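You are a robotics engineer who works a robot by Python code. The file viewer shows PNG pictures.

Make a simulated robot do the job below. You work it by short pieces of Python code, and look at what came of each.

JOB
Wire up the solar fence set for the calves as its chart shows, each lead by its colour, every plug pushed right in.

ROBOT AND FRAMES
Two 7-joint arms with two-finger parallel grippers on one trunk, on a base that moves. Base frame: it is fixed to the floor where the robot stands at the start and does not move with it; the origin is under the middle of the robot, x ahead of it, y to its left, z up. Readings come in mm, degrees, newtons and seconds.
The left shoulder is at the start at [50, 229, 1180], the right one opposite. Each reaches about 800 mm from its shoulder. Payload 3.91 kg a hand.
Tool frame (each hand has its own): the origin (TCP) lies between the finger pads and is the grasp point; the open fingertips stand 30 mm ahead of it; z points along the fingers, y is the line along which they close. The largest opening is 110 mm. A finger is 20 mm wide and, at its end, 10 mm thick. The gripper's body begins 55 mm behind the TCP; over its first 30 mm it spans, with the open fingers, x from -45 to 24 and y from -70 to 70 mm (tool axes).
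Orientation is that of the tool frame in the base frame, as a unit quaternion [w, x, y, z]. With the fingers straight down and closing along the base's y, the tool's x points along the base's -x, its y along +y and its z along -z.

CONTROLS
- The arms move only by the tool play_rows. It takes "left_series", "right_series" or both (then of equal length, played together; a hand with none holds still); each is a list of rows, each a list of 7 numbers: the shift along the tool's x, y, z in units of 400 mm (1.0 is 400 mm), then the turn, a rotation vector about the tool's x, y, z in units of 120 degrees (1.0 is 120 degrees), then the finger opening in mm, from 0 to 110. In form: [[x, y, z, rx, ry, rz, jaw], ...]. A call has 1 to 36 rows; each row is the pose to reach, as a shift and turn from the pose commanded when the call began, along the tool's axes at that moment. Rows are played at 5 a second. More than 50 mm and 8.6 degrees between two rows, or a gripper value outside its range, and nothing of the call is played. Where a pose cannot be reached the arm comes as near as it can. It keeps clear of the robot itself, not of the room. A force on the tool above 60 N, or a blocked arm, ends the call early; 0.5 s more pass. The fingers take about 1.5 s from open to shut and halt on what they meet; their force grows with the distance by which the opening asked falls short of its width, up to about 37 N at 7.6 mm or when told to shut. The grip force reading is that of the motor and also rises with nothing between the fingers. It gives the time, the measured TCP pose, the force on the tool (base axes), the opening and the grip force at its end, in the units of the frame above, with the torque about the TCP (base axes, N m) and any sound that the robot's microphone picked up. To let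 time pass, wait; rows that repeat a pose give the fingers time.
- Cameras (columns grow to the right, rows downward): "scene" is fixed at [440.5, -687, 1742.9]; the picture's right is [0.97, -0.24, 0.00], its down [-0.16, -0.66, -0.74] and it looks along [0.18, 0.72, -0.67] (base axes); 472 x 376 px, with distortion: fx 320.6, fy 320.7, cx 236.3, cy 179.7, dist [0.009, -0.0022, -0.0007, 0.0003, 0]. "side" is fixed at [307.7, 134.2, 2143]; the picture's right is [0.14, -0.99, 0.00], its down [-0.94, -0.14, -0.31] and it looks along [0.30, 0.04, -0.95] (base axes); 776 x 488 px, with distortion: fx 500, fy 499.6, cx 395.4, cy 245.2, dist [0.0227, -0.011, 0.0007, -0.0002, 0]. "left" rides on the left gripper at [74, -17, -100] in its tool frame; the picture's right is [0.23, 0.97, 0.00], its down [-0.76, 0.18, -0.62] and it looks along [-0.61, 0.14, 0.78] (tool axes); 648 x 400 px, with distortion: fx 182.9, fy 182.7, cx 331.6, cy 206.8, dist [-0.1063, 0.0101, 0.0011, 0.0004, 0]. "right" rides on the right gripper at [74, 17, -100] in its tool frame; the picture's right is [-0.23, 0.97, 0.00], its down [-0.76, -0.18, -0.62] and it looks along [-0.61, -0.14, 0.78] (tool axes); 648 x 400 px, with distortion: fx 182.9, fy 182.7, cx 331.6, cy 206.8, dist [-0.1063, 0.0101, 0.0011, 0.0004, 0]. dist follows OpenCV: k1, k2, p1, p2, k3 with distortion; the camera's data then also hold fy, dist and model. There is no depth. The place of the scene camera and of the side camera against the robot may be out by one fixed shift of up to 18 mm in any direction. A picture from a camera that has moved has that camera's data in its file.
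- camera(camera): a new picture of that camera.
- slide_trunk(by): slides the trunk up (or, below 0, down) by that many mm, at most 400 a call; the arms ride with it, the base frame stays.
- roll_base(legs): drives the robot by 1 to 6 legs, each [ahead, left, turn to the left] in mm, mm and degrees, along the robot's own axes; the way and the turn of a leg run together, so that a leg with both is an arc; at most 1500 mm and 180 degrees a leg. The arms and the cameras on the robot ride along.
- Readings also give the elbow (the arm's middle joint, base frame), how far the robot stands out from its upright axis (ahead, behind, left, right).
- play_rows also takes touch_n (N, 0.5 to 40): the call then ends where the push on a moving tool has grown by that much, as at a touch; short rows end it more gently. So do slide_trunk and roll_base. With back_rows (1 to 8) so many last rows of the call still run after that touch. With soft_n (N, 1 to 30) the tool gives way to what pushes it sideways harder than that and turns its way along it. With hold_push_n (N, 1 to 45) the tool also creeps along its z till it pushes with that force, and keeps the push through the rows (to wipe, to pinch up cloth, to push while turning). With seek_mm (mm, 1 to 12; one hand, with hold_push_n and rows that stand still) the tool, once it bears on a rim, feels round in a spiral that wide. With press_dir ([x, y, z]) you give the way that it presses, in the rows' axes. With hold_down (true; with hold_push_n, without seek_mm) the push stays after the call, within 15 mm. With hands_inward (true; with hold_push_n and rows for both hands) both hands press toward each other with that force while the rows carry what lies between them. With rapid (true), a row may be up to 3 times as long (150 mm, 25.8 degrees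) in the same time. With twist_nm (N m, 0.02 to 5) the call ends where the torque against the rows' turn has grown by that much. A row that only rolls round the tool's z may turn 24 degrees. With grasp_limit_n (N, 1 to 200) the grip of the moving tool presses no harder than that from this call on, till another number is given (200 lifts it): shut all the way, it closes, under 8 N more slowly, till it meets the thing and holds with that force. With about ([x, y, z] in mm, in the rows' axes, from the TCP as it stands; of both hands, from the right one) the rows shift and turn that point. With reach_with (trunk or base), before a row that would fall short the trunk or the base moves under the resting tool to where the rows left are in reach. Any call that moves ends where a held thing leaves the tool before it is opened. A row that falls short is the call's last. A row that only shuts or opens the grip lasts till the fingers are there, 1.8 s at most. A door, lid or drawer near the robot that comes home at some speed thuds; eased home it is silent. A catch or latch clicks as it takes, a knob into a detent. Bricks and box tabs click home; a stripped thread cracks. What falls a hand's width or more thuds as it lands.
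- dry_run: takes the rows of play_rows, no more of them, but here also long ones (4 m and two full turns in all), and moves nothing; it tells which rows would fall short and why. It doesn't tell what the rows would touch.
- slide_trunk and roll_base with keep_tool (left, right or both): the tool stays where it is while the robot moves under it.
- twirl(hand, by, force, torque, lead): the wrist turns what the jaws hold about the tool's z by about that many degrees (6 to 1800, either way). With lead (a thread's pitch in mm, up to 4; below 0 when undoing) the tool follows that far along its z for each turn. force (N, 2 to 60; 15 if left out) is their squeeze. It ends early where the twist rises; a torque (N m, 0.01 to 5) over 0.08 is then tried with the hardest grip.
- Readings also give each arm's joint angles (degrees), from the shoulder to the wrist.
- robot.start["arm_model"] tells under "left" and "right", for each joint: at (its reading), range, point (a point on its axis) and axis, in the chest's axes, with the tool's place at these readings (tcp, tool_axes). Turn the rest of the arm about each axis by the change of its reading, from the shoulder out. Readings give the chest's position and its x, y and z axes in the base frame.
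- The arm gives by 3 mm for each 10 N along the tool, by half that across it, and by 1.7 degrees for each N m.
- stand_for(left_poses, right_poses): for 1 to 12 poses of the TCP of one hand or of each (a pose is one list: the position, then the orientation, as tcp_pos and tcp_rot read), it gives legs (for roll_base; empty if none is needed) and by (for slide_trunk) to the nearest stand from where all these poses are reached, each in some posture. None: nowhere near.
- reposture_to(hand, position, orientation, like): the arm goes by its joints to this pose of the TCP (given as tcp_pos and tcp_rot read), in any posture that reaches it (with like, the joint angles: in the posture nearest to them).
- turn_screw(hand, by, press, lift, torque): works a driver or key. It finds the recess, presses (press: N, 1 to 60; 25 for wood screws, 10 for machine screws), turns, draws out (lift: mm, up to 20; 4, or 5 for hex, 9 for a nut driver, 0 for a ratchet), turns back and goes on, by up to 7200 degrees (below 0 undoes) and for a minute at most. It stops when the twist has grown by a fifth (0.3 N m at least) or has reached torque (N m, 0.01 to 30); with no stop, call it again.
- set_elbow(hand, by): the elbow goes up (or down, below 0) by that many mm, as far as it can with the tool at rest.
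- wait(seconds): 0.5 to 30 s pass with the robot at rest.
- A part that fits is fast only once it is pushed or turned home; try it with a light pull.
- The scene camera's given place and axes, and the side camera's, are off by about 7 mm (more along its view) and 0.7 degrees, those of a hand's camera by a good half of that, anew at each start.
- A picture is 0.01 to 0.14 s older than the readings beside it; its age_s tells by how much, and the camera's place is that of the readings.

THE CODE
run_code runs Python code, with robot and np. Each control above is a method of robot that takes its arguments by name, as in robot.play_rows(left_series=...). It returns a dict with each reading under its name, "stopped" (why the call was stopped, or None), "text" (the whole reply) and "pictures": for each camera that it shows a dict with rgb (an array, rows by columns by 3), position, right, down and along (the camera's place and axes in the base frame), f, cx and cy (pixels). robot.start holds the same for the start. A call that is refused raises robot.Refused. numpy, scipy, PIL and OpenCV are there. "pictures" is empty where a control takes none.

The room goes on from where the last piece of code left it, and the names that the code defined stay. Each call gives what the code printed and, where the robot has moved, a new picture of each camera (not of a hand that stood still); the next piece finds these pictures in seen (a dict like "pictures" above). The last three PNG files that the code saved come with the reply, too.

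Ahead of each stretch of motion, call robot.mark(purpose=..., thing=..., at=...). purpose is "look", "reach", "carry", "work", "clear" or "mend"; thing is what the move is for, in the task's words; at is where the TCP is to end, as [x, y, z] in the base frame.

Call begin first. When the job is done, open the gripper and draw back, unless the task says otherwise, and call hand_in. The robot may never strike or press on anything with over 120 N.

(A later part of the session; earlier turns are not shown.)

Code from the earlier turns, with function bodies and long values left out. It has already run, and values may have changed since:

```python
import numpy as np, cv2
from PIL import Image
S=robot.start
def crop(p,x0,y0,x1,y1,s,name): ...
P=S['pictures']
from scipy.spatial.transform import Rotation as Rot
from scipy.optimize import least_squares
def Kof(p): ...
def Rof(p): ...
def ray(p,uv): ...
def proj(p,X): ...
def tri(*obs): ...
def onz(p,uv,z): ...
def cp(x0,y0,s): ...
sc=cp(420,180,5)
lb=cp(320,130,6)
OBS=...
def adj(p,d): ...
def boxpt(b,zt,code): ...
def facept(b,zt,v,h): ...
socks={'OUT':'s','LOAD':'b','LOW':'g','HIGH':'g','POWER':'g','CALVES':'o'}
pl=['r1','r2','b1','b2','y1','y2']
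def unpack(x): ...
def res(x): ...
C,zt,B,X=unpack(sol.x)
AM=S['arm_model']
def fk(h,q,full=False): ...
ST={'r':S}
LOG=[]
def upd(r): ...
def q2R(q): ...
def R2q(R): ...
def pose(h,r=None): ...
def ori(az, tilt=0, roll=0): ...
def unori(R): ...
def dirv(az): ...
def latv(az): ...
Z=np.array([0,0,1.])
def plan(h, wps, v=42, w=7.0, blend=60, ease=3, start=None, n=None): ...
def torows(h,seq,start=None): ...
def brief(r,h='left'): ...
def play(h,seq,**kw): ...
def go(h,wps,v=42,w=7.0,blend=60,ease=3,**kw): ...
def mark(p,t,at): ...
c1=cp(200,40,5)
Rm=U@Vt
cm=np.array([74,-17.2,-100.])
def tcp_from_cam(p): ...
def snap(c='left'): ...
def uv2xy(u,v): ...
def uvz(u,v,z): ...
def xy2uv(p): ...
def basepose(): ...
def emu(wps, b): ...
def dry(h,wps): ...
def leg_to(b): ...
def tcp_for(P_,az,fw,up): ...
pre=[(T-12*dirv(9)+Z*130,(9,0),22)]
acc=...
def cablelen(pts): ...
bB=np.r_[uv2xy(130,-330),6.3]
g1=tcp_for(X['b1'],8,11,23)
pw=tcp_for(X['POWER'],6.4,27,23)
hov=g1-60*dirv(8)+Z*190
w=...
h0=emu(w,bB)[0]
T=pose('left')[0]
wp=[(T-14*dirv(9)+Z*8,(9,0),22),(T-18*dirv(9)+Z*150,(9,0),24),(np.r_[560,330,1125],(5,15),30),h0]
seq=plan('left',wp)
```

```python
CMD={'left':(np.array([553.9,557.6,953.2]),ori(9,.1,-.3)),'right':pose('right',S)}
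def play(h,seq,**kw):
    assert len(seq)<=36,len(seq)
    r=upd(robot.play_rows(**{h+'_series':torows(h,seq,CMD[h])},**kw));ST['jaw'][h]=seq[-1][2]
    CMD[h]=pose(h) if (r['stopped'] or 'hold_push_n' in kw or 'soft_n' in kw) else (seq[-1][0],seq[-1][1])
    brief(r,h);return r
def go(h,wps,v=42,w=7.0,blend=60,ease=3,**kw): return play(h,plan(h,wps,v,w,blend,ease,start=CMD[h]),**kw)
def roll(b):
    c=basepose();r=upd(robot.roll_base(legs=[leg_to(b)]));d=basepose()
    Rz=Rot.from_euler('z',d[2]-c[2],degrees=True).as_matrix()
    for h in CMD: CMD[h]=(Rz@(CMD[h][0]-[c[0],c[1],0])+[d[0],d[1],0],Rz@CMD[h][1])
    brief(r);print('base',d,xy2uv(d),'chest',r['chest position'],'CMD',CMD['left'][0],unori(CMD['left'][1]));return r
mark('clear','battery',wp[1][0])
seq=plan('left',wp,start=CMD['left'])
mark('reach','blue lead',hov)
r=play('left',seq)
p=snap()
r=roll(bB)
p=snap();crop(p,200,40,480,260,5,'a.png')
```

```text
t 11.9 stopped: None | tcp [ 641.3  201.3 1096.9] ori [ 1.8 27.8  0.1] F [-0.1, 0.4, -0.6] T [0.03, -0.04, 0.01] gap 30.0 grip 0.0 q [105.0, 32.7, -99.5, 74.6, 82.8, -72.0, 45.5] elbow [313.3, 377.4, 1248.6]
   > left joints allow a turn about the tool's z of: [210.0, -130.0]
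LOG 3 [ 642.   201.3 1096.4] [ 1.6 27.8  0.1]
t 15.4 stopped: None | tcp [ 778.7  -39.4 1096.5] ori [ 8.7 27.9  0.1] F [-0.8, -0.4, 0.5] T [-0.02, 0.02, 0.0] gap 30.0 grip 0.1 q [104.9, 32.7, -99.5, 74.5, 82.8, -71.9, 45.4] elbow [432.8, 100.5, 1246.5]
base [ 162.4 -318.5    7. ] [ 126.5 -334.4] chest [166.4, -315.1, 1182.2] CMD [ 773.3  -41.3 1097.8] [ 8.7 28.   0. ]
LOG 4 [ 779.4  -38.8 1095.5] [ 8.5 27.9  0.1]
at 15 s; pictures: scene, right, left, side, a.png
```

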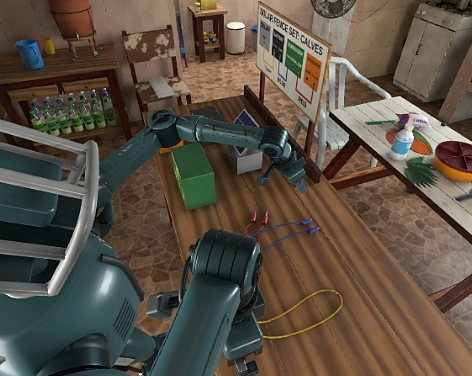

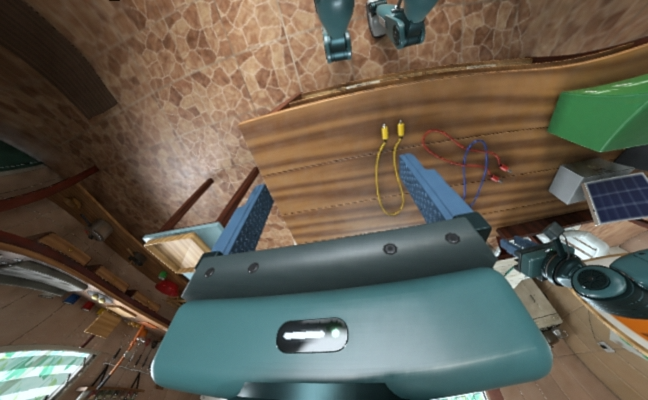

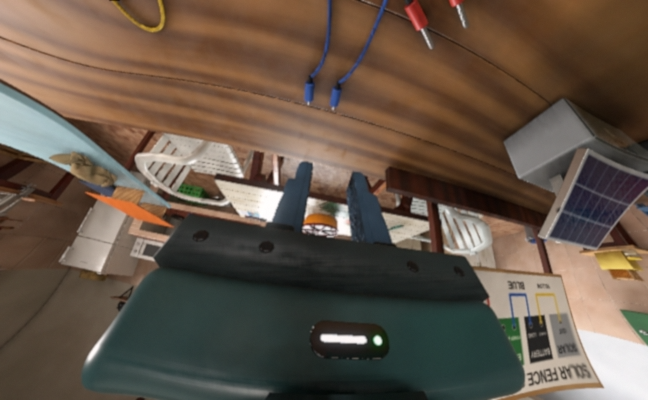

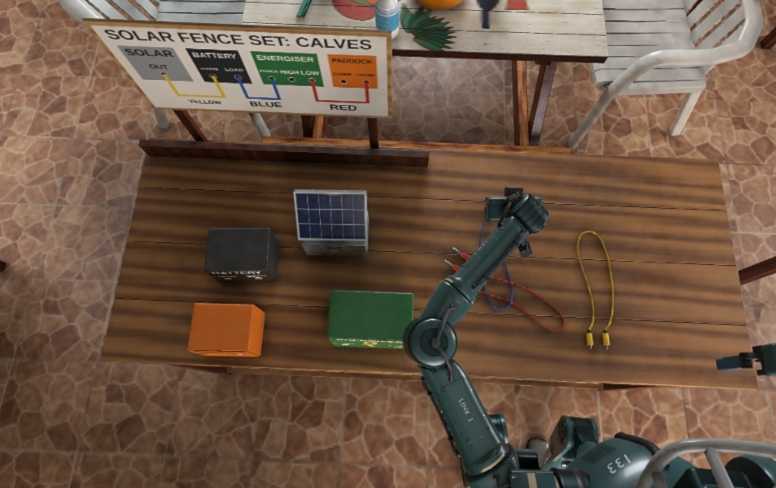

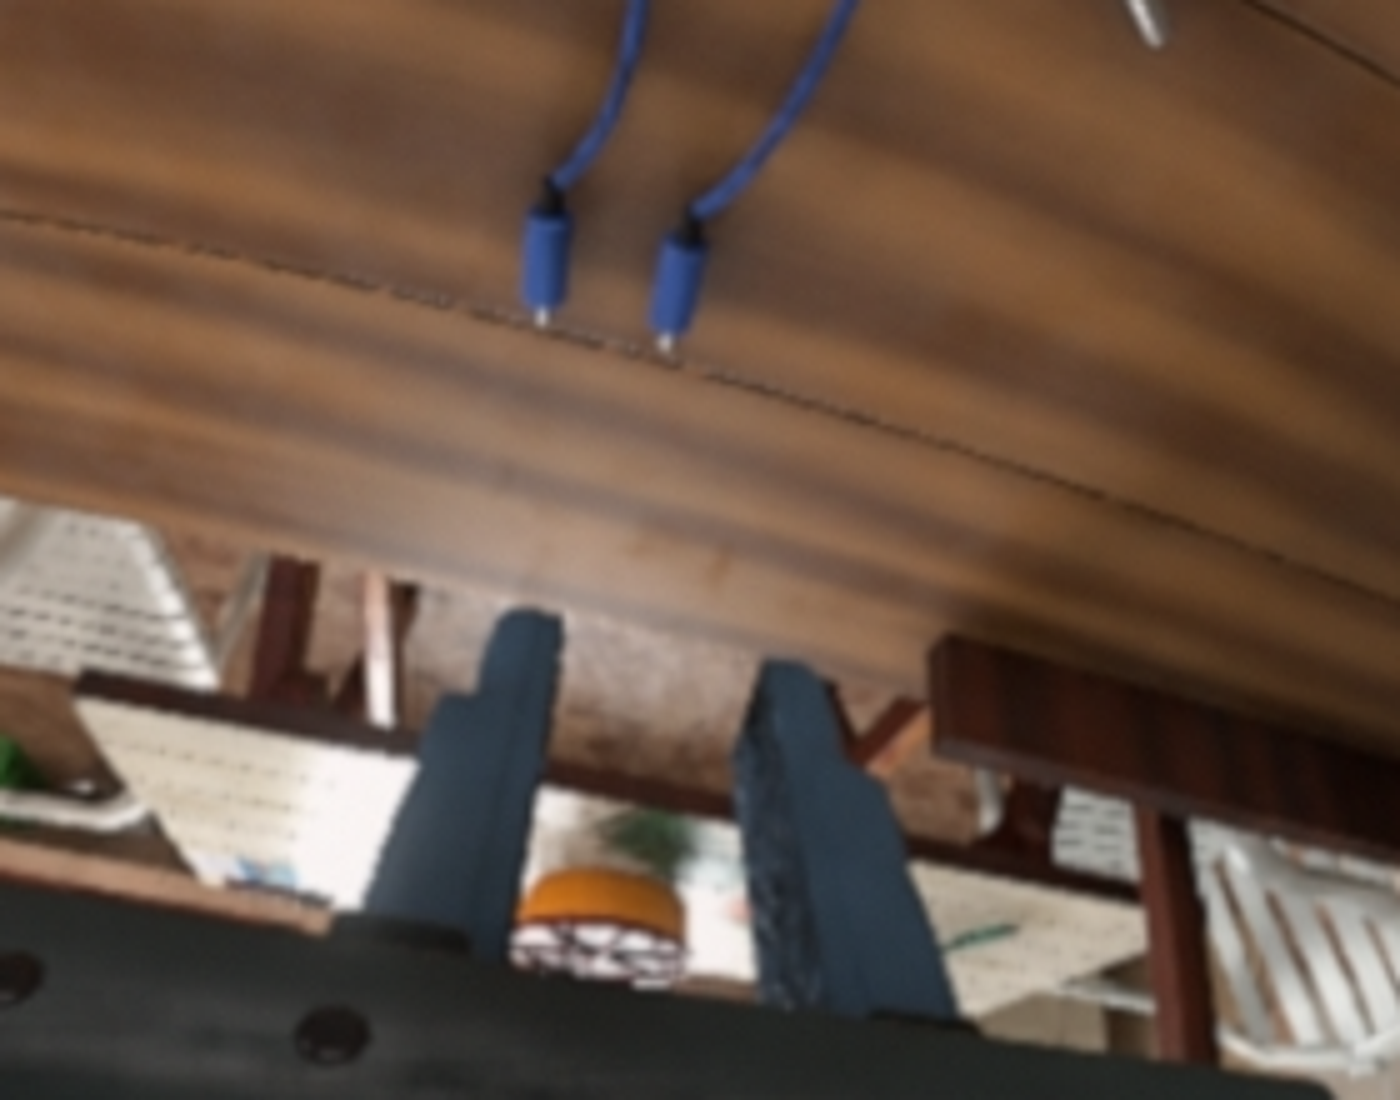

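```python
CMD['left']=(LOG[4]['tcp'][0]+np.array([-1.5,-1,1.4]),ori(8.6,28,0))
def roll(b):
    c=basepose();off={h:(pose(h)[1].T@(CMD[h][0]-pose(h)[0]),pose(h)[1].T@CMD[h][1]) for h in CMD}
    r=upd(robot.roll_base(legs=[leg_to(b)]));d=basepose()
    for h in CMD: p,R=pose(h);CMD[h]=(p+R@off[h][0],R@off[h][1])
    brief(r);print('base',d,xy2uv(d),'chest',r['chest position']);return r
CMD['right']=pose('right')
def cropg(p,x0,y0,x1,y1,s,name,gain=1,gamma=1,pts=None):
    a=p['rgb'] if isinstance(p,dict) else p
    a=(np.clip((a/255.)**gamma*gain,0,1)*255).astype(np.uint8)
    im=np.array(Image.fromarray(a).crop((x0,y0,x1,y1)).resize((int((x1-x0)*s),int((y1-y0)*s)),Image.BICUBIC))
    if pts is not None:
        for u,v in pts: cv2.drawMarker(im,(int(round((u+.5-x0)*s)),int(round((v+.5-y0)*s))),(0,255,0),cv2.MARKER_CROSS,9,1)
    Image.fromarray(im).save(name)
cropg(LOG[3],0,0,648,260,2.4,'a.png',gamma=.8)
cropg(LOG[4],280,0,480,120,8,'b.png',gamma=.8)
cropg(LOG[4],480,80,648,260,6,'c.png',gamma=.8)
```

```text
at 15 s; pictures: a.png, b.png, c.png
```

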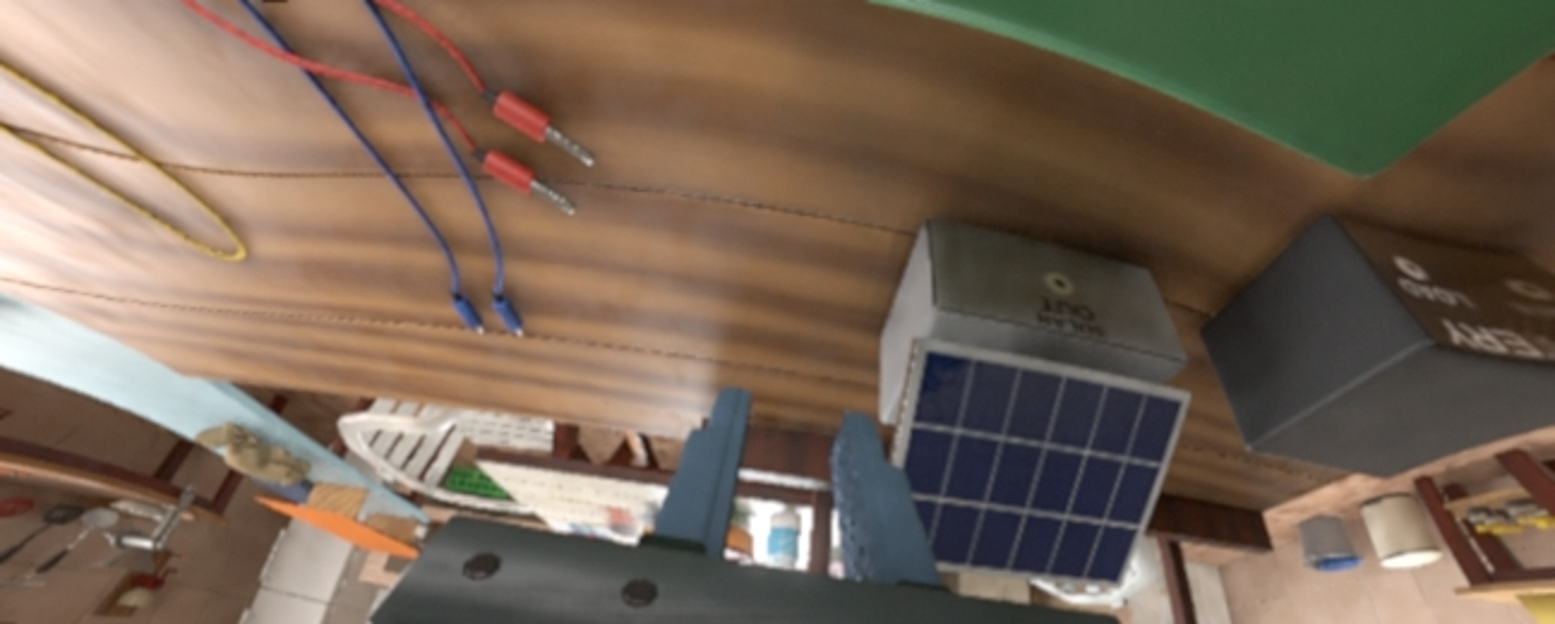

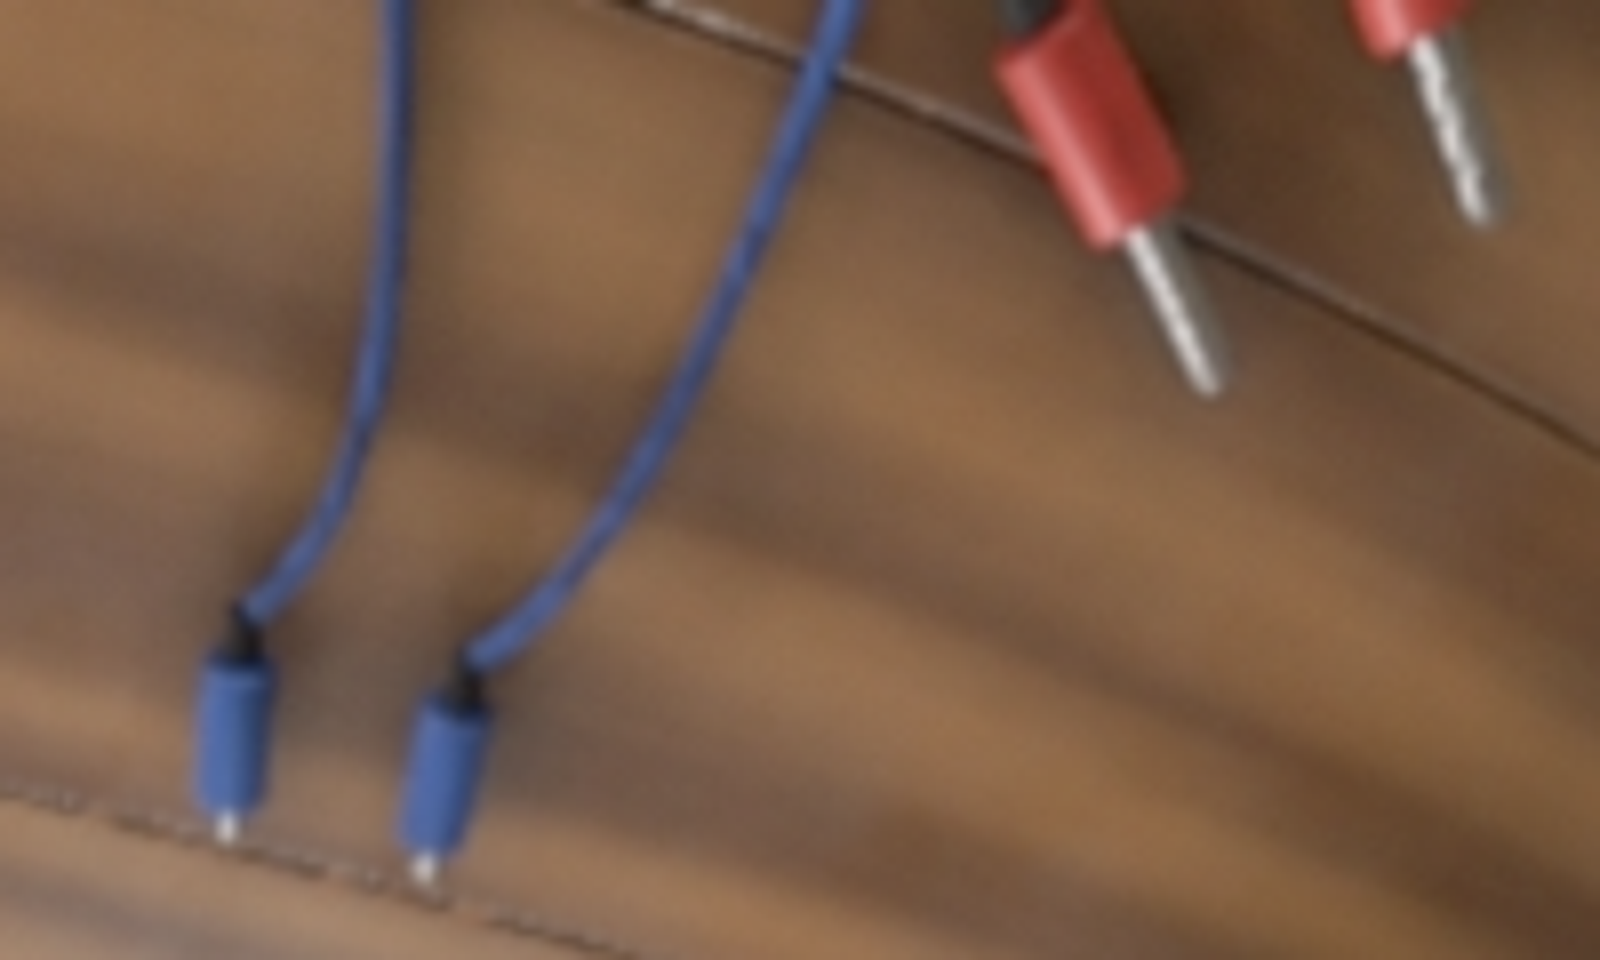

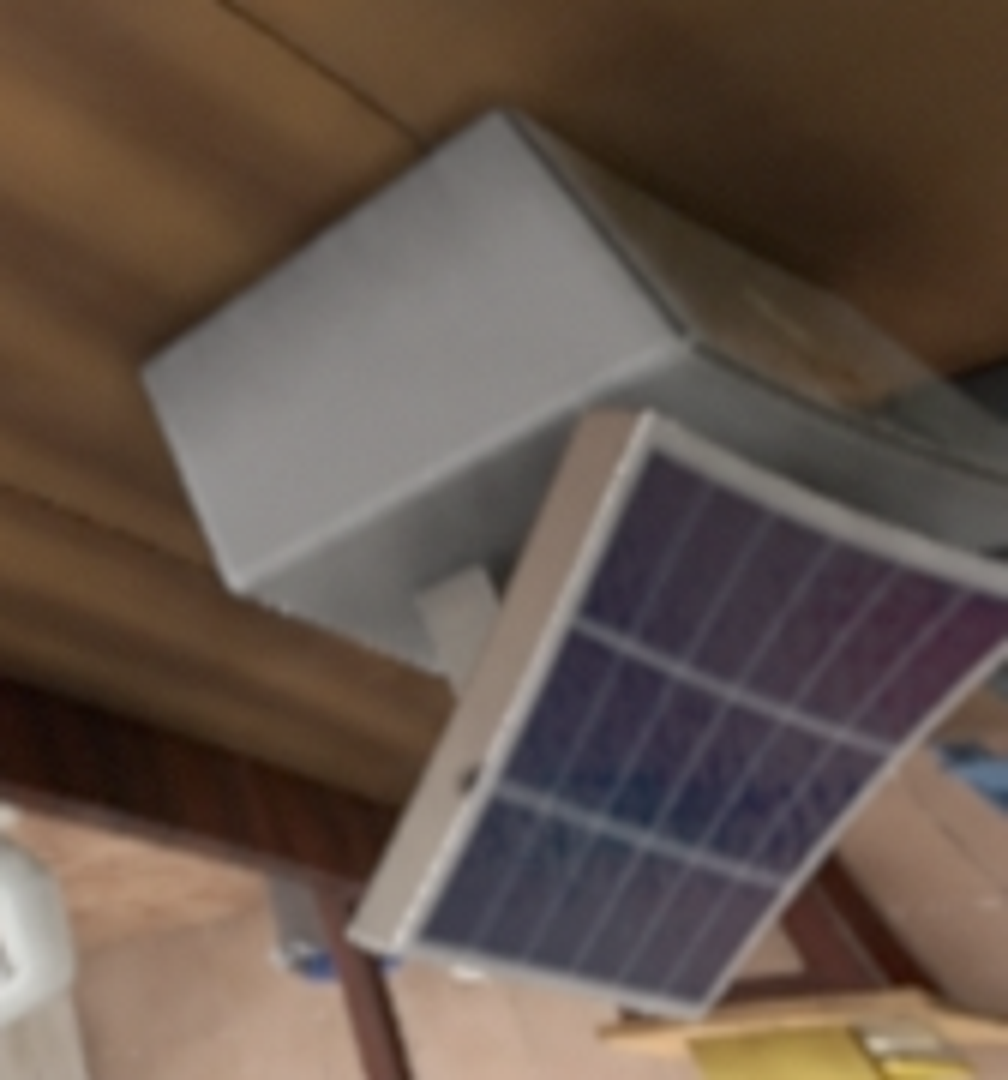

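```python
b4=cp(280,0,8);a3=cp(0,0,2.4)
for nm,u4,u3,us in [('b1tip',(422,880),(519,333),(333,120)),('b1tail',(470,663),(498,294),(340,200)),('b2tip',(226,838),(480,331),(407,118)),('b2tail',(246,612),(456,294),(415,198)),('r2tip',(1222,388),(573,211),(167,342)),('r1tip',(1490,217),(592,162),(124,401))]:
    print(nm,onz(LOG[4],b4(*u4),883.5),onz(C['side'],sc(*us),883.5),tri((LOG[4],b4(*u4)),(LOG[3],a3(*u3))))
pb=(onz(LOG[4],b4(422,880),883.5)+onz(LOG[4],b4(470,663),883.5))/2
g1=tcp_for(pb,9,11,25)
e=g1-22*dirv(9)+Z*48
mark('reach','blue lead',g1)
r=go('left',[(e,(9,28),30)],v=35)
p=snap();cropg(p,250,90,410,240,8,'a.png',gamma=.8)
```

```text
b1tip [869.6 -28.4 883.5] [872.6 -29.9 883.5] (array([866. , -29.1, 888.6]), array([0.2, 0.2]))
b1tail [822.3 -36.6 883.5] [826.4 -37.9 883.5] (array([823. , -36.1, 884.9]), array([1.4, 1.4]))
b2tip [876.7 -68.8 883.5] [879.8 -69.8 883.5] (array([872.9, -68.7, 889. ]), array([0.4, 0.4]))
b2tail [829.2 -77.  883.5] [833.6 -77.9 883.5] (array([829.8, -76. , 886.2]), array([2.1, 2.1]))
r2tip [729.4  49.3 883.5] [732.1  45.6 883.5] (array([728.9,  47.7, 887.6]), array([0.5, 0.5]))
r1tip [692.2  65.6 883.5] [696.2  64.3 883.5] (array([692.8,  64.8, 886.2]), array([0.9, 0.9]))
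t 17.1 stopped: None | tcp [814.1 -37.8 957.4] ori [ 9.  27.9  0.1] F [-0.6, 0.3, -0.6] T [0.02, 0.01, 0.0] gap 30.0 grip 0.1 q [90.4, 26.6, -102.6, 62.5, 76.5, -58.1, 44.8] elbow [458.6, 72.6, 1179.5]
   > left joints allow a turn about the tool's z of: [210.0, -130.0]
LOG 5 [814.7 -37.1 956.3] [ 9.  27.7  0.1]
at 17 s; pictures: scene, left, side, a.png
```

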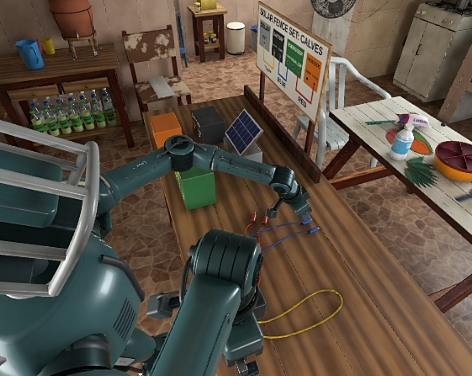

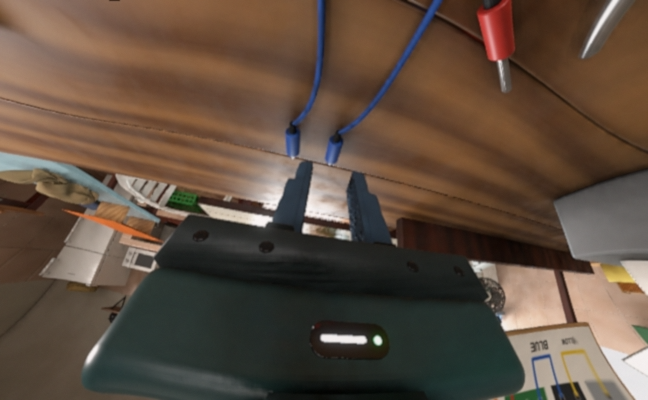

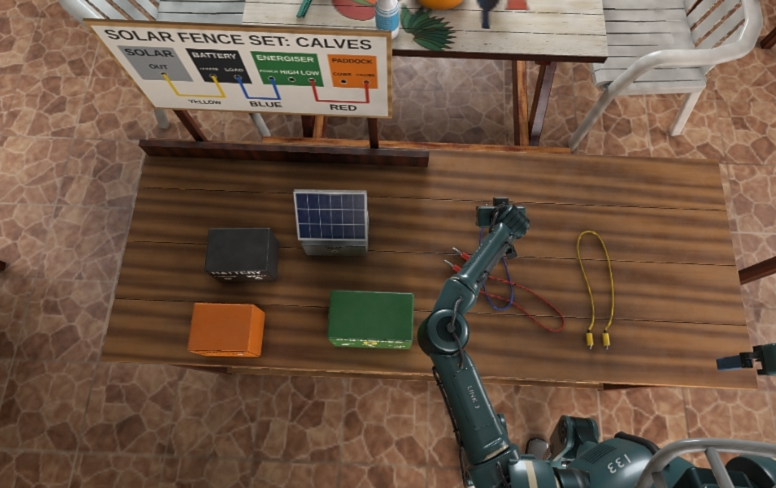

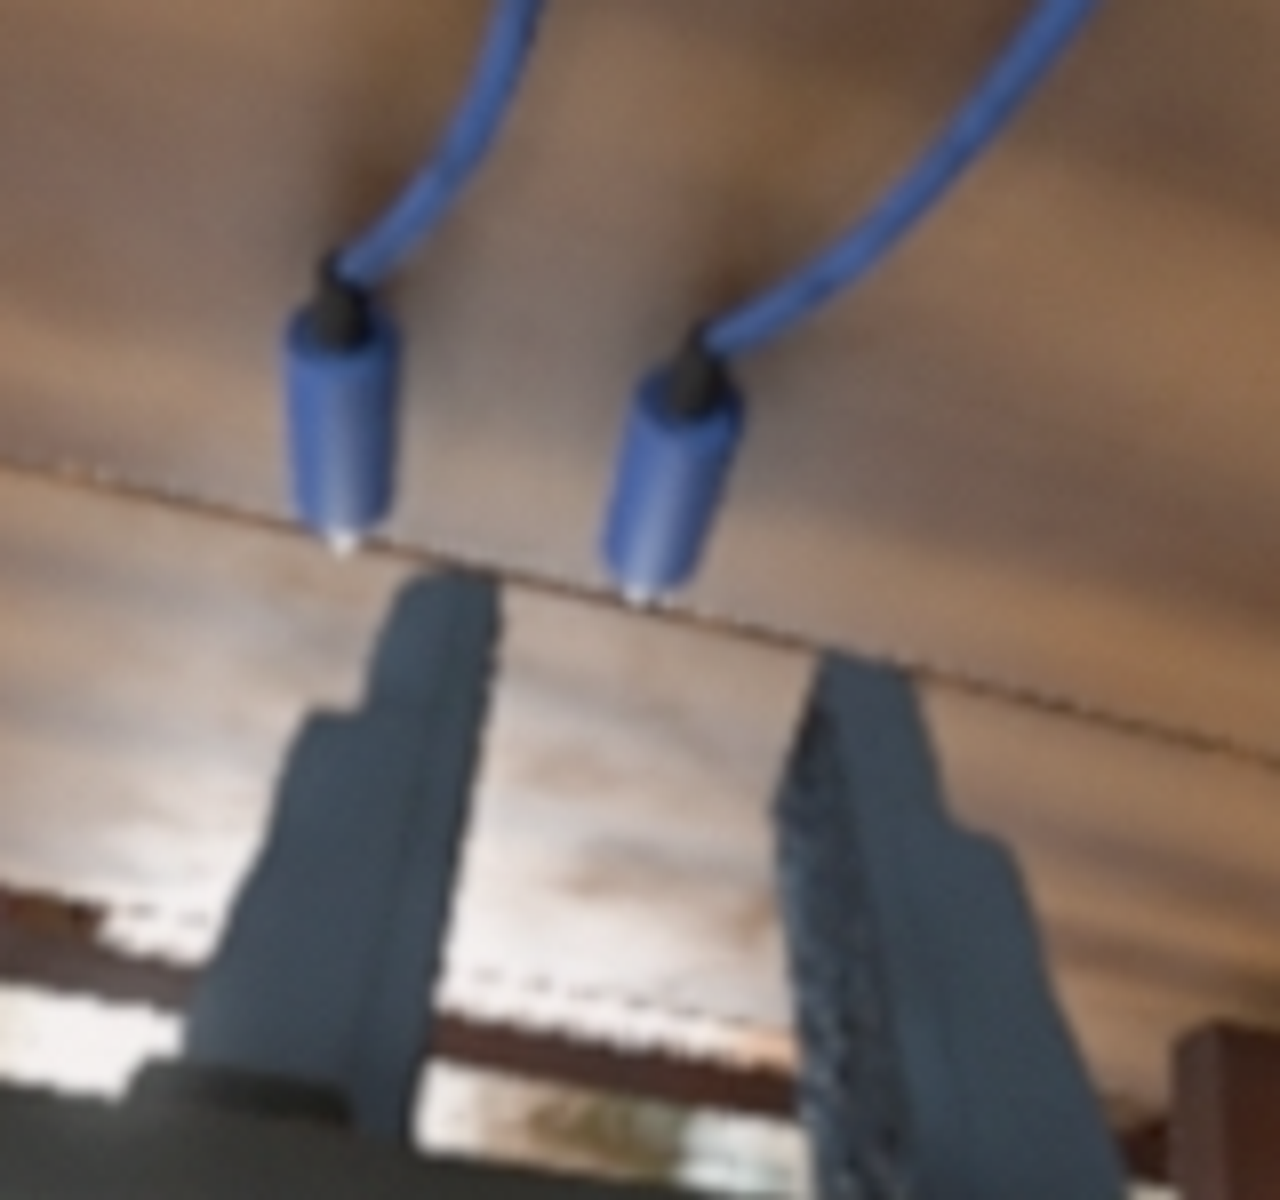

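```python
c5=cp(250,90,8);c4=cp(480,80,6);l3=cp(150,140,7);c2_=cp(200,40,5)
O=[]  # (view, point, uv, sigma)
for k,o in OBS.items():
    for c,uv in o.items():
        if uv and k not in pl: O.append((0 if c=='left' else c,k,uv,.7))
for k,uv in dict(oTBR=(395,402),oTBL=(1137,602),bTFR=(243,650),bTFL=(950,775),bBFR=(385,478),LOAD=(476,546)).items(): O.append((1,k,c1(*uv),.7 if k=='LOAD' else 1.5))
for nm,u4,u3,us,u5 in [('b1tip',(422,880),(519,333),(333,120),(638,596)),('b1tail',(470,663),(498,294),(340,200),(703,342)),('b2tip',(226,838),(480,331),(407,118),(343,545)),('b2tail',(246,612),(456,294),(415,198),(338,270)),('r2tip',(1222,388),(573,211),(167,342),None),('r1tip',(1490,217),(592,162),(124,401),None)]:
    O+=[(4,nm,b4(*u4),.5),(3,nm,a3(*u3),.7),('side',nm,sc(*us),.6)]
    if u5:O.append((5,nm,c5(*u5),.5))
for k,uv in dict(sBFR=(928,220),sTFR=(936,308),sTFL=(1188,360),sBFL=(1148,268),OUT=(1059,283),pBR=(922,339),pBL=(1190,392),gTBL=(1366,178)).items():O.append((3,k,a3(*uv),.5 if k=='OUT' else 1.))
for k,uv in dict(sBFR=(503,105),sTFR=(692,342),sBBR=(140,375),sTBR=(232,592),pBR=(648,408),pTR=(402,955),pTL=(703,1016)).items():O.append((4,k,c4(*uv),1.))
def socket_px(p,uv,r=6,show=None):
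    return uv
cropg(LOG[1],150,170,200,215,16,'a.png',gamma=.7);cropg(LOG[2],85,180,140,235,16,'b.png',gamma=.7);cropg(LOG[3],420,95,470,140,16,'c.png',gamma=.7)
```

```text
at 17 s; pictures: a.png, b.png, c.png
```

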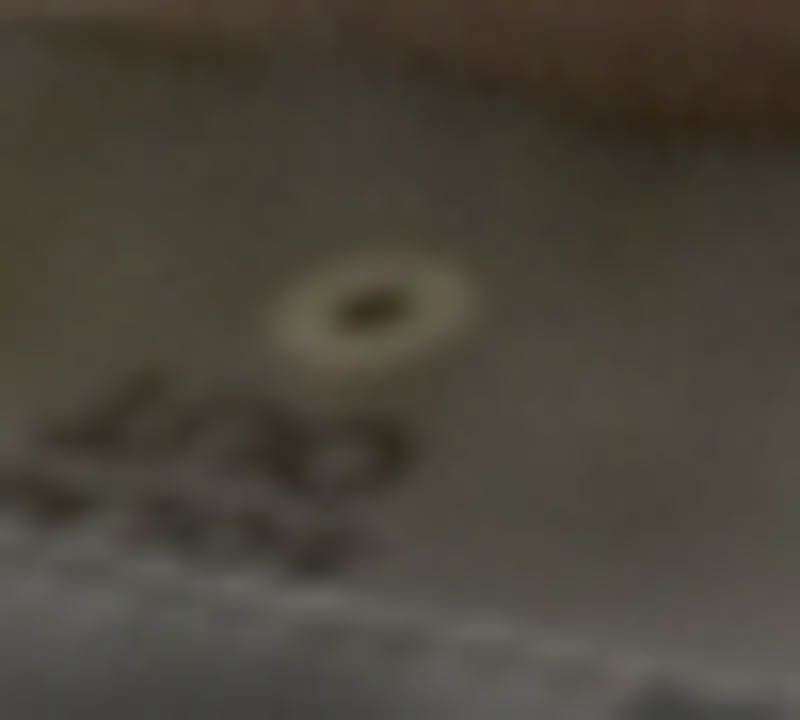

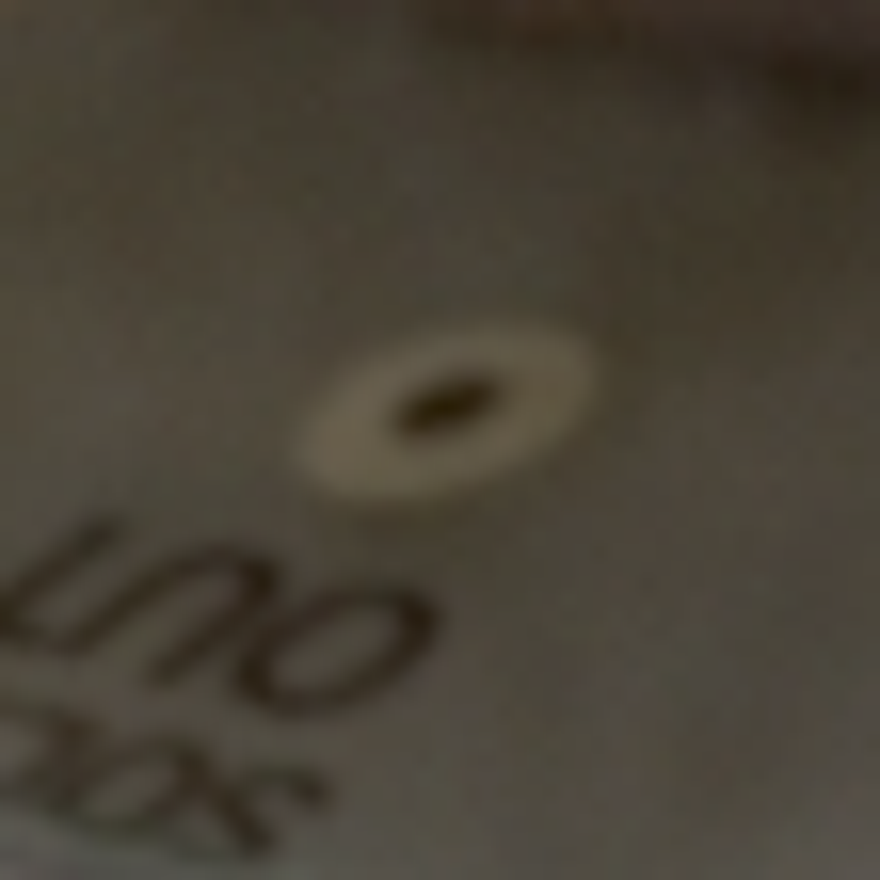

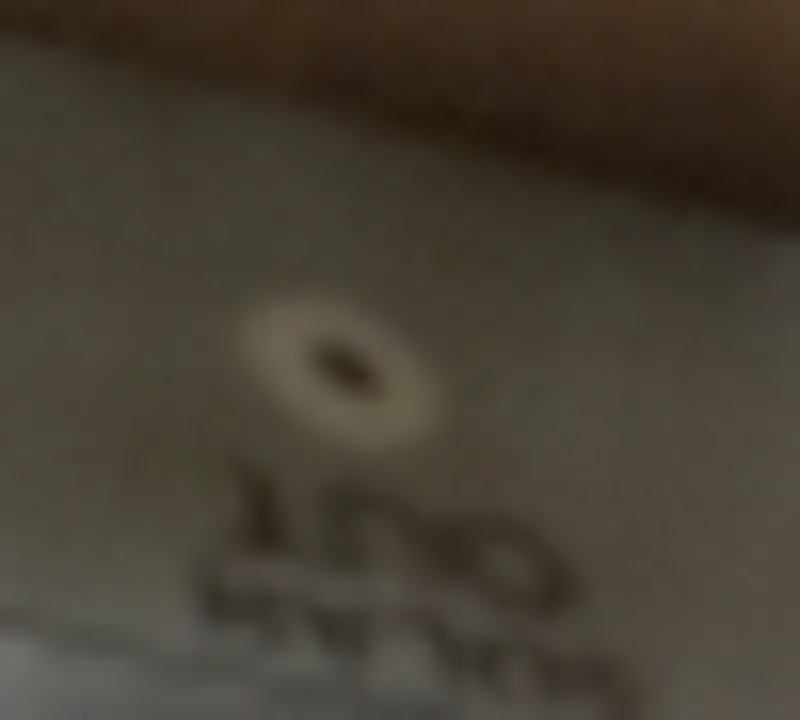

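```python
O=[o for o in O if not(o[0]==3 and o[1]=='OUT')]
O+=[(1,'OUT',cp(150,170,16)(373,309),.3),(2,'OUT',cp(85,180,16)(446,407),.3),(3,'OUT',cp(420,95,16)(342,368),.3)]
O+=[(2,'LOAD2',c2_(412,705),.4),(3,'LOAD2',a3(1409,267),.6)]
FP=[([10,-15,30],c5(503,575)),([10,15,30],c5(822,648)),([-10,15,30],c5(773,808)),([10,-55,30],l3(775,95)),([-10,-55,30],l3(772,255)),([10,55,30],lb(470,310)),([-10,55,30],lb(416,415))]
def lcam(i,m,d=None):
    p=dict(LOG[i]) if isinstance(i,(int,np.integer)) else dict(i);T,R=p['tcp']
    if d is not None: T=T+d[:3];R=Rot.from_rotvec(np.radians(d[3:])).as_matrix()@R
    p['position']=T+R@(cm+m[:3]);A=(R@Rot.from_rotvec(np.radians(m[3:])).as_matrix()@Rm.T).T
    p['right'],p['down'],p['along']=A;return p
def toolcam(m):
    p=dict(LOG[0]);p['tcp']=(np.zeros(3),np.eye(3));return lcam(p,m)
def BA(O,init,verbose=True):
    names=sorted({o[1] for o in O});views=sorted({o[0] for o in O if not isinstance(o[0],str)})
    isbox=lambda k:len(k)==4 and k[0] in 'gobs' and k[1] in 'TB'
    fr=[k for k in names if not isbox(k)]
    x0=np.r_[np.zeros(24),877,np.concatenate([B[k] for k in 'gobs']),np.zeros(6*len(views)),np.concatenate([init.get(k) if k in init else tri(*[(LOG[o[0]] if not isinstance(o[0],str) else P[o[0]],o[2]) for o in O if o[1]==k])[0] for k in fr])]
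    def un(x):
        Cc={c:adj(P[c],x[6*i:6*i+6]) for i,c in enumerate(['side','scene','right'])};m=x[18:24];zt=x[24]
        Bb={k:x[25+6*i:31+6*i] for i,k in enumerate('gobs')};i=49
        for v in views: Cc[v]=lcam(v,m,x[i:i+6]);i+=6
        Xx={k:boxpt(Bb[k[0]],zt,k[1:]) for k in names if isbox(k)}
        for k in fr: Xx[k]=x[i:i+3];i+=3
        return Cc,m,zt,Bb,Xx
    def rs(x):
        Cc,m,zt,Bb,Xx=un(x);r=[]
        byv={}
        for v,k,uv,s in O: byv.setdefault(v,[]).append((Xx[k],uv,s))
        for v,l in byv.items(): r+=list(((proj(Cc[v],[a[0] for a in l])-np.array([a[1] for a in l]))/np.array([a[2] for a in l])[:,None]).ravel())
        tc=toolcam(m);r+=list(((proj(tc,[f[0] for f in FP])-np.array([f[1] for f in FP]))/.8).ravel())
        for i,s in enumerate([(8,.5),(8,.5),(3,.3),(3,.35)]): r+=list(x[6*i:6*i+3]/s[0])+list(x[6*i+3:6*i+6]/s[1])
        d=x[49:49+6*len(views)].reshape(-1,6);r+=list((d/[.6,.6,.6,.12,.12,.12]).ravel())
        for k,b in socks.items():
            if k in Xx: r.append((Xx[k][:2]-Bb[b][:2])@dirv(Bb[b][2])[:2]/1.)
        return np.array(r)
    s=least_squares(rs,x0,loss='soft_l1',x_scale='jac',max_nfev=40);out=un(s.x)
    if verbose:
        print('rms',np.sqrt(np.mean(s.fun**2)),'mount',np.round(out[1]*100),'zt',out[2]);print(out[3]);print(s.x[49:49+6*len(views)].reshape(-1,6))
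        for k in fr: print(k,out[4][k])
        print('fingers',(proj(toolcam(out[1]),[f[0] for f in FP])-np.array([f[1] for f in FP])).T)
    return out
CC,M,zt,B,XX=BA(O,X)
```

```text
rms 0.6202369236101268 mount [-357.  225.  145.   -9.   22.   33.] zt 881.8581865640448
{'g': array([445.4, 218. ,   6.1, 186.5, 108. , 145.6]), 'o': array([376. , 554.6,   7.3, 134.9, 107.3, 107.6]), 'b': array([534. , 554.3,   9. , 144.6, 107.1, 106.2]), 's': array([666.9, 348.6,   8. , 155.6, 108.8,  81.6])}
[[ 0.1  0.   0.1 -0.  -0.   0. ]
 [ 0.1  0.  -0.1 -0.  -0.   0. ]
 [ 0.1  0.1 -0.  -0.  -0.   0. ]
 [-0.6 -0.1 -0.1  0.   0.   0. ]
 [ 0.1 -0.3 -0.   0.   0.1 -0.1]
 [ 0.2  0.2  0.2  0.  -0.  -0. ]]
CALVES [379.8 525.3 920. ]
HIGH [445.2 218.8 921. ]
LOAD [538.9 516.5 921.8]
LOAD2 [569.  523.6 923.2]
LOW [451.5 155.7 922.2]
OUT [665.5 348.4 923.1]
POWER [438.6 280.8 921.2]
b1tail [825.1 -34.  882.5]
b1tip [868.8 -26.2 885.8]
b2tail [831.7 -74.5 883.3]
b2tip [875.4 -66.1 886.5]
pBL [665.4 433.3 976.5]
pBR [689.2 269.2 975.2]
pTL [ 751.6  445.1 1072.3]
pTR [ 774.6  278.2 1072.8]
r1tip [694.8  68.1 886.2]
r2tip [731.   50.7 887.6]
fingers [[ 1.1 -0.7 -1.4  0.2  0.6  0.4 -0.3]
 [ 1.1 -0.2  0.7 -0.9 -0.5 -0.7  1. ]]
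at 17 s; pictures: none, as the robot has not moved
```

```python
g=np.array([834.0,-32.4,906.5])
off=CMD['left'][0]-LOG[5]['tcp'][0];print(off)
mark('reach','blue lead',g+[0,0,3])
r=go('left',[(g+off+Z*17,(10,28.2),28)],v=20)
r=go('left',[(g+off*[1,1,0],(10,28.2),28)],v=3,ease=1,touch_n=2.5)
p=snap();cropg(p,270,130,390,240,10,'a.png',gamma=.8)
```

```text
[-1.3 -0.5  0.2]
t 18.3 stopped: None | tcp [833.4 -32.  922.6] ori [ 9.9 28.1 -0.1] F [0.0, -0.1, 0.0] T [0.02, 0.0, 0.0] gap 28.2 grip 0.0 q [85.8, 22.2, -101.6, 52.6, 76.6, -54.4, 41.0] elbow [468.3, 51.3, 1158.4]
   > left joints allow a turn about the tool's z of: [210.0, -130.0]
t 20.1 stopped: stopped in row 6 (left hand): the force on the tool changed by as much as was asked; the commanded pose now lies on the row's line, as far along as the tool got | tcp [831.5 -32.8 911.1] ori [ 9.8 28.2 -0.1] F [0.0, -0.8, 0.5] T [0.01, -0.02, 0.0] gap 28.2 grip 0.0 q [84.9, 21.5, -103.0, 51.6, 76.8, -52.6, 41.4] elbow [467.2, 49.2, 1152.4]
   > left joints allow a turn about the tool's z of: [210.0, -130.0]
   > stopped in row 6 (left hand): the force on the tool changed by as much as was asked; the commanded pose now lies on the row's line, as far along as the tool got
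LOG 6 [833.3 -33.1 911.9] [ 9.8 28.3 -0.1]
at 20 s; pictures: scene, left, side, a.png
```

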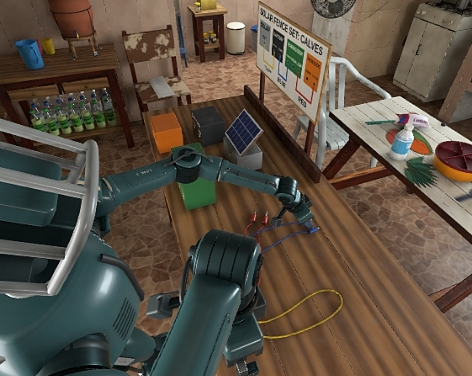

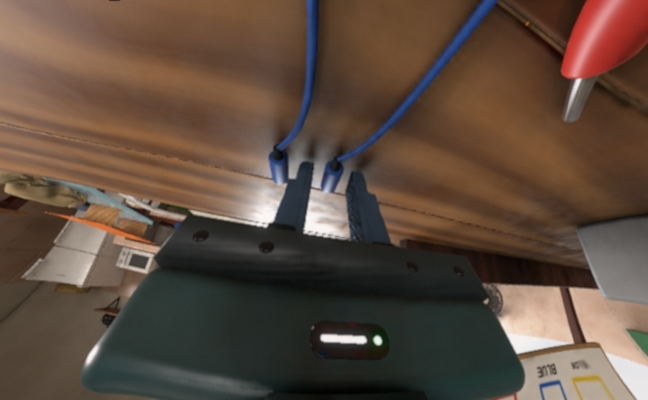

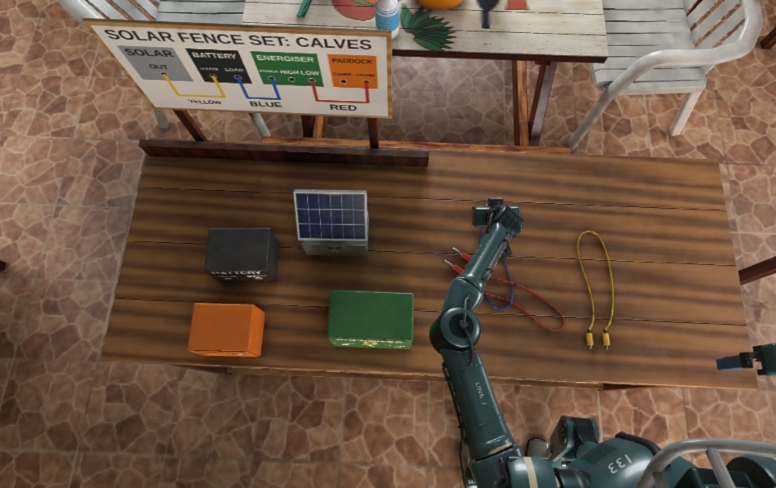

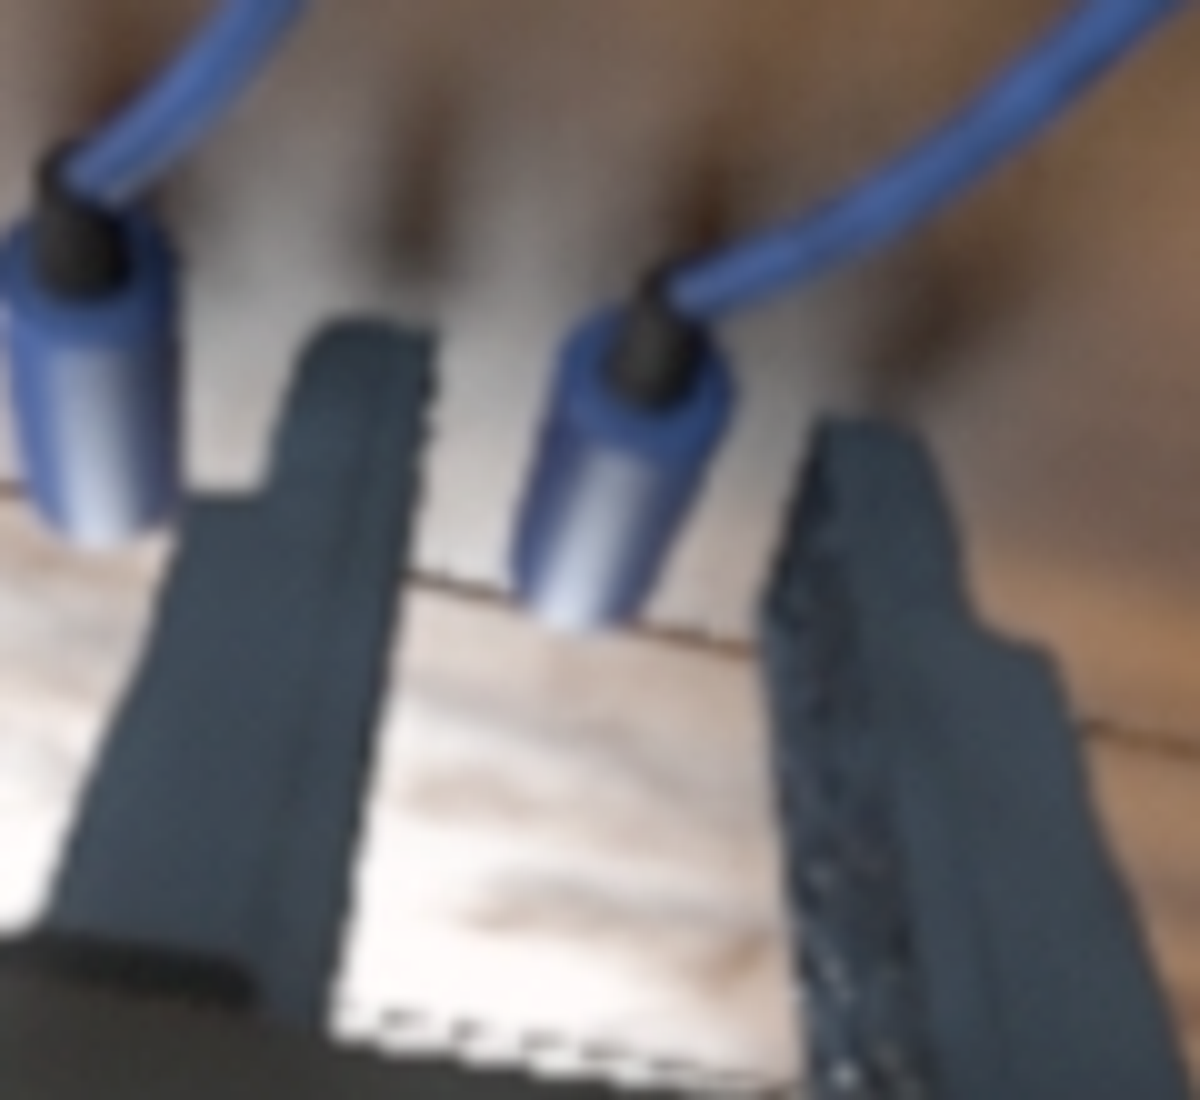

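```python
def cylpts(F,az,pit,r,a,b,n=48):
    d=np.array([np.cos(np.radians(pit))*np.cos(np.radians(az)),np.cos(np.radians(pit))*np.sin(np.radians(az)),np.sin(np.radians(pit))])
    l=latv(az);u=np.cross(d,l);t=np.linspace(0,2*np.pi,n,endpoint=False)
    ring=r*(np.outer(np.cos(t),l)+np.outer(np.sin(t),u))
    return np.r_[F+a*d+ring,F+b*d+ring],d
from scipy.spatial import ConvexHull
def hull_sd(uv,pts):
    H=ConvexHull(uv);return (np.array(pts)@H.equations[:,:2].T+H.equations[:,2]).max(1)
def overlay(p,x0,y0,x1,y1,s,name,polys,gamma=.8,pts=None):
    cropg(p,x0,y0,x1,y1,s,name,gamma=gamma,pts=pts);im=np.array(Image.open(name))
    for q in polys:
        cv2.polylines(im,[np.round((np.array(q)+.5-[x0,y0])*s).astype(np.int32)],True,(0,255,0),1,cv2.LINE_AA)
    Image.fromarray(im).save(name)
def hullpoly(uv): return uv[ConvexHull(uv).vertices]
c6=cp(270,130,10)
sil={6:[c6(*u) for u in[(558,365),(535,460),(512,560),(520,605),(575,633),(635,625),(675,530),(715,450),(736,390),(722,345),(585,320)]],
     5:[c5(*u) for u in[(635,400),(618,470),(602,540),(615,580),(680,592),(703,560),(725,485),(745,415),(733,385),(648,375)]],
     4:[b4(*u) for u in[(420,710),(410,770),(400,830),(412,852),(455,855),(468,820),(480,770),(490,718),(440,697)]]}
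def fitcyl(sil,x0,r=None,L=None,pit=None,z=None,m=None):
    cams_={i:lcam(i,M) for i in sil}
    def rs(x):
        Pw,d=cylpts(x[:3],x[3],x[4],x[5],0,-x[6]);o=[]
        for i,pts in sil.items(): o+=list(hull_sd(proj(cams_[i],Pw),pts)/.4)
        for k,v,s in((5,r,.1),(6,L,.3),(4,pit,.5),(2,z,.3)):
            if v is not None:o.append((x[k]-v)/s)
        return o
    s=least_squares(rs,x0,loss='soft_l1',diff_step=1e-5);print('rms',np.sqrt(np.mean(s.fun**2)),s.x);return s.x
xb=fitcyl(sil,[862,-27.4,885,10,0,6.5,31]);xb=fitcyl(sil,xb,pit=0)
T,R=LOG[6]['tcp'];print('front face in tool',R.T@(xb[:3]-T),'fw',(xb[:3]-T)@dirv(9.8),'low corner z',(T+R@[10,0,30])[2])
Pw,d=cylpts(xb[:3],xb[3],xb[4],xb[5],0,-xb[6]);c=lcam(6,M)
overlay(LOG[6],270,130,390,240,10,'a.png',[hullpoly(proj(c,Pw)),proj(c,Pw[48:])])
```

```text
rms 0.8706478400680727 [859.6 -27.7 886.7  10.3   5.2   6.5  26.7]
rms 0.9749456382045881 [859.7 -27.7 886.3  10.8   0.1   6.5  28.6]
front face in tool [-11.5   0.9  35.3] fw 26.899544384404056 low corner z 880.7898463245801
at 20 s; pictures: a.png
```

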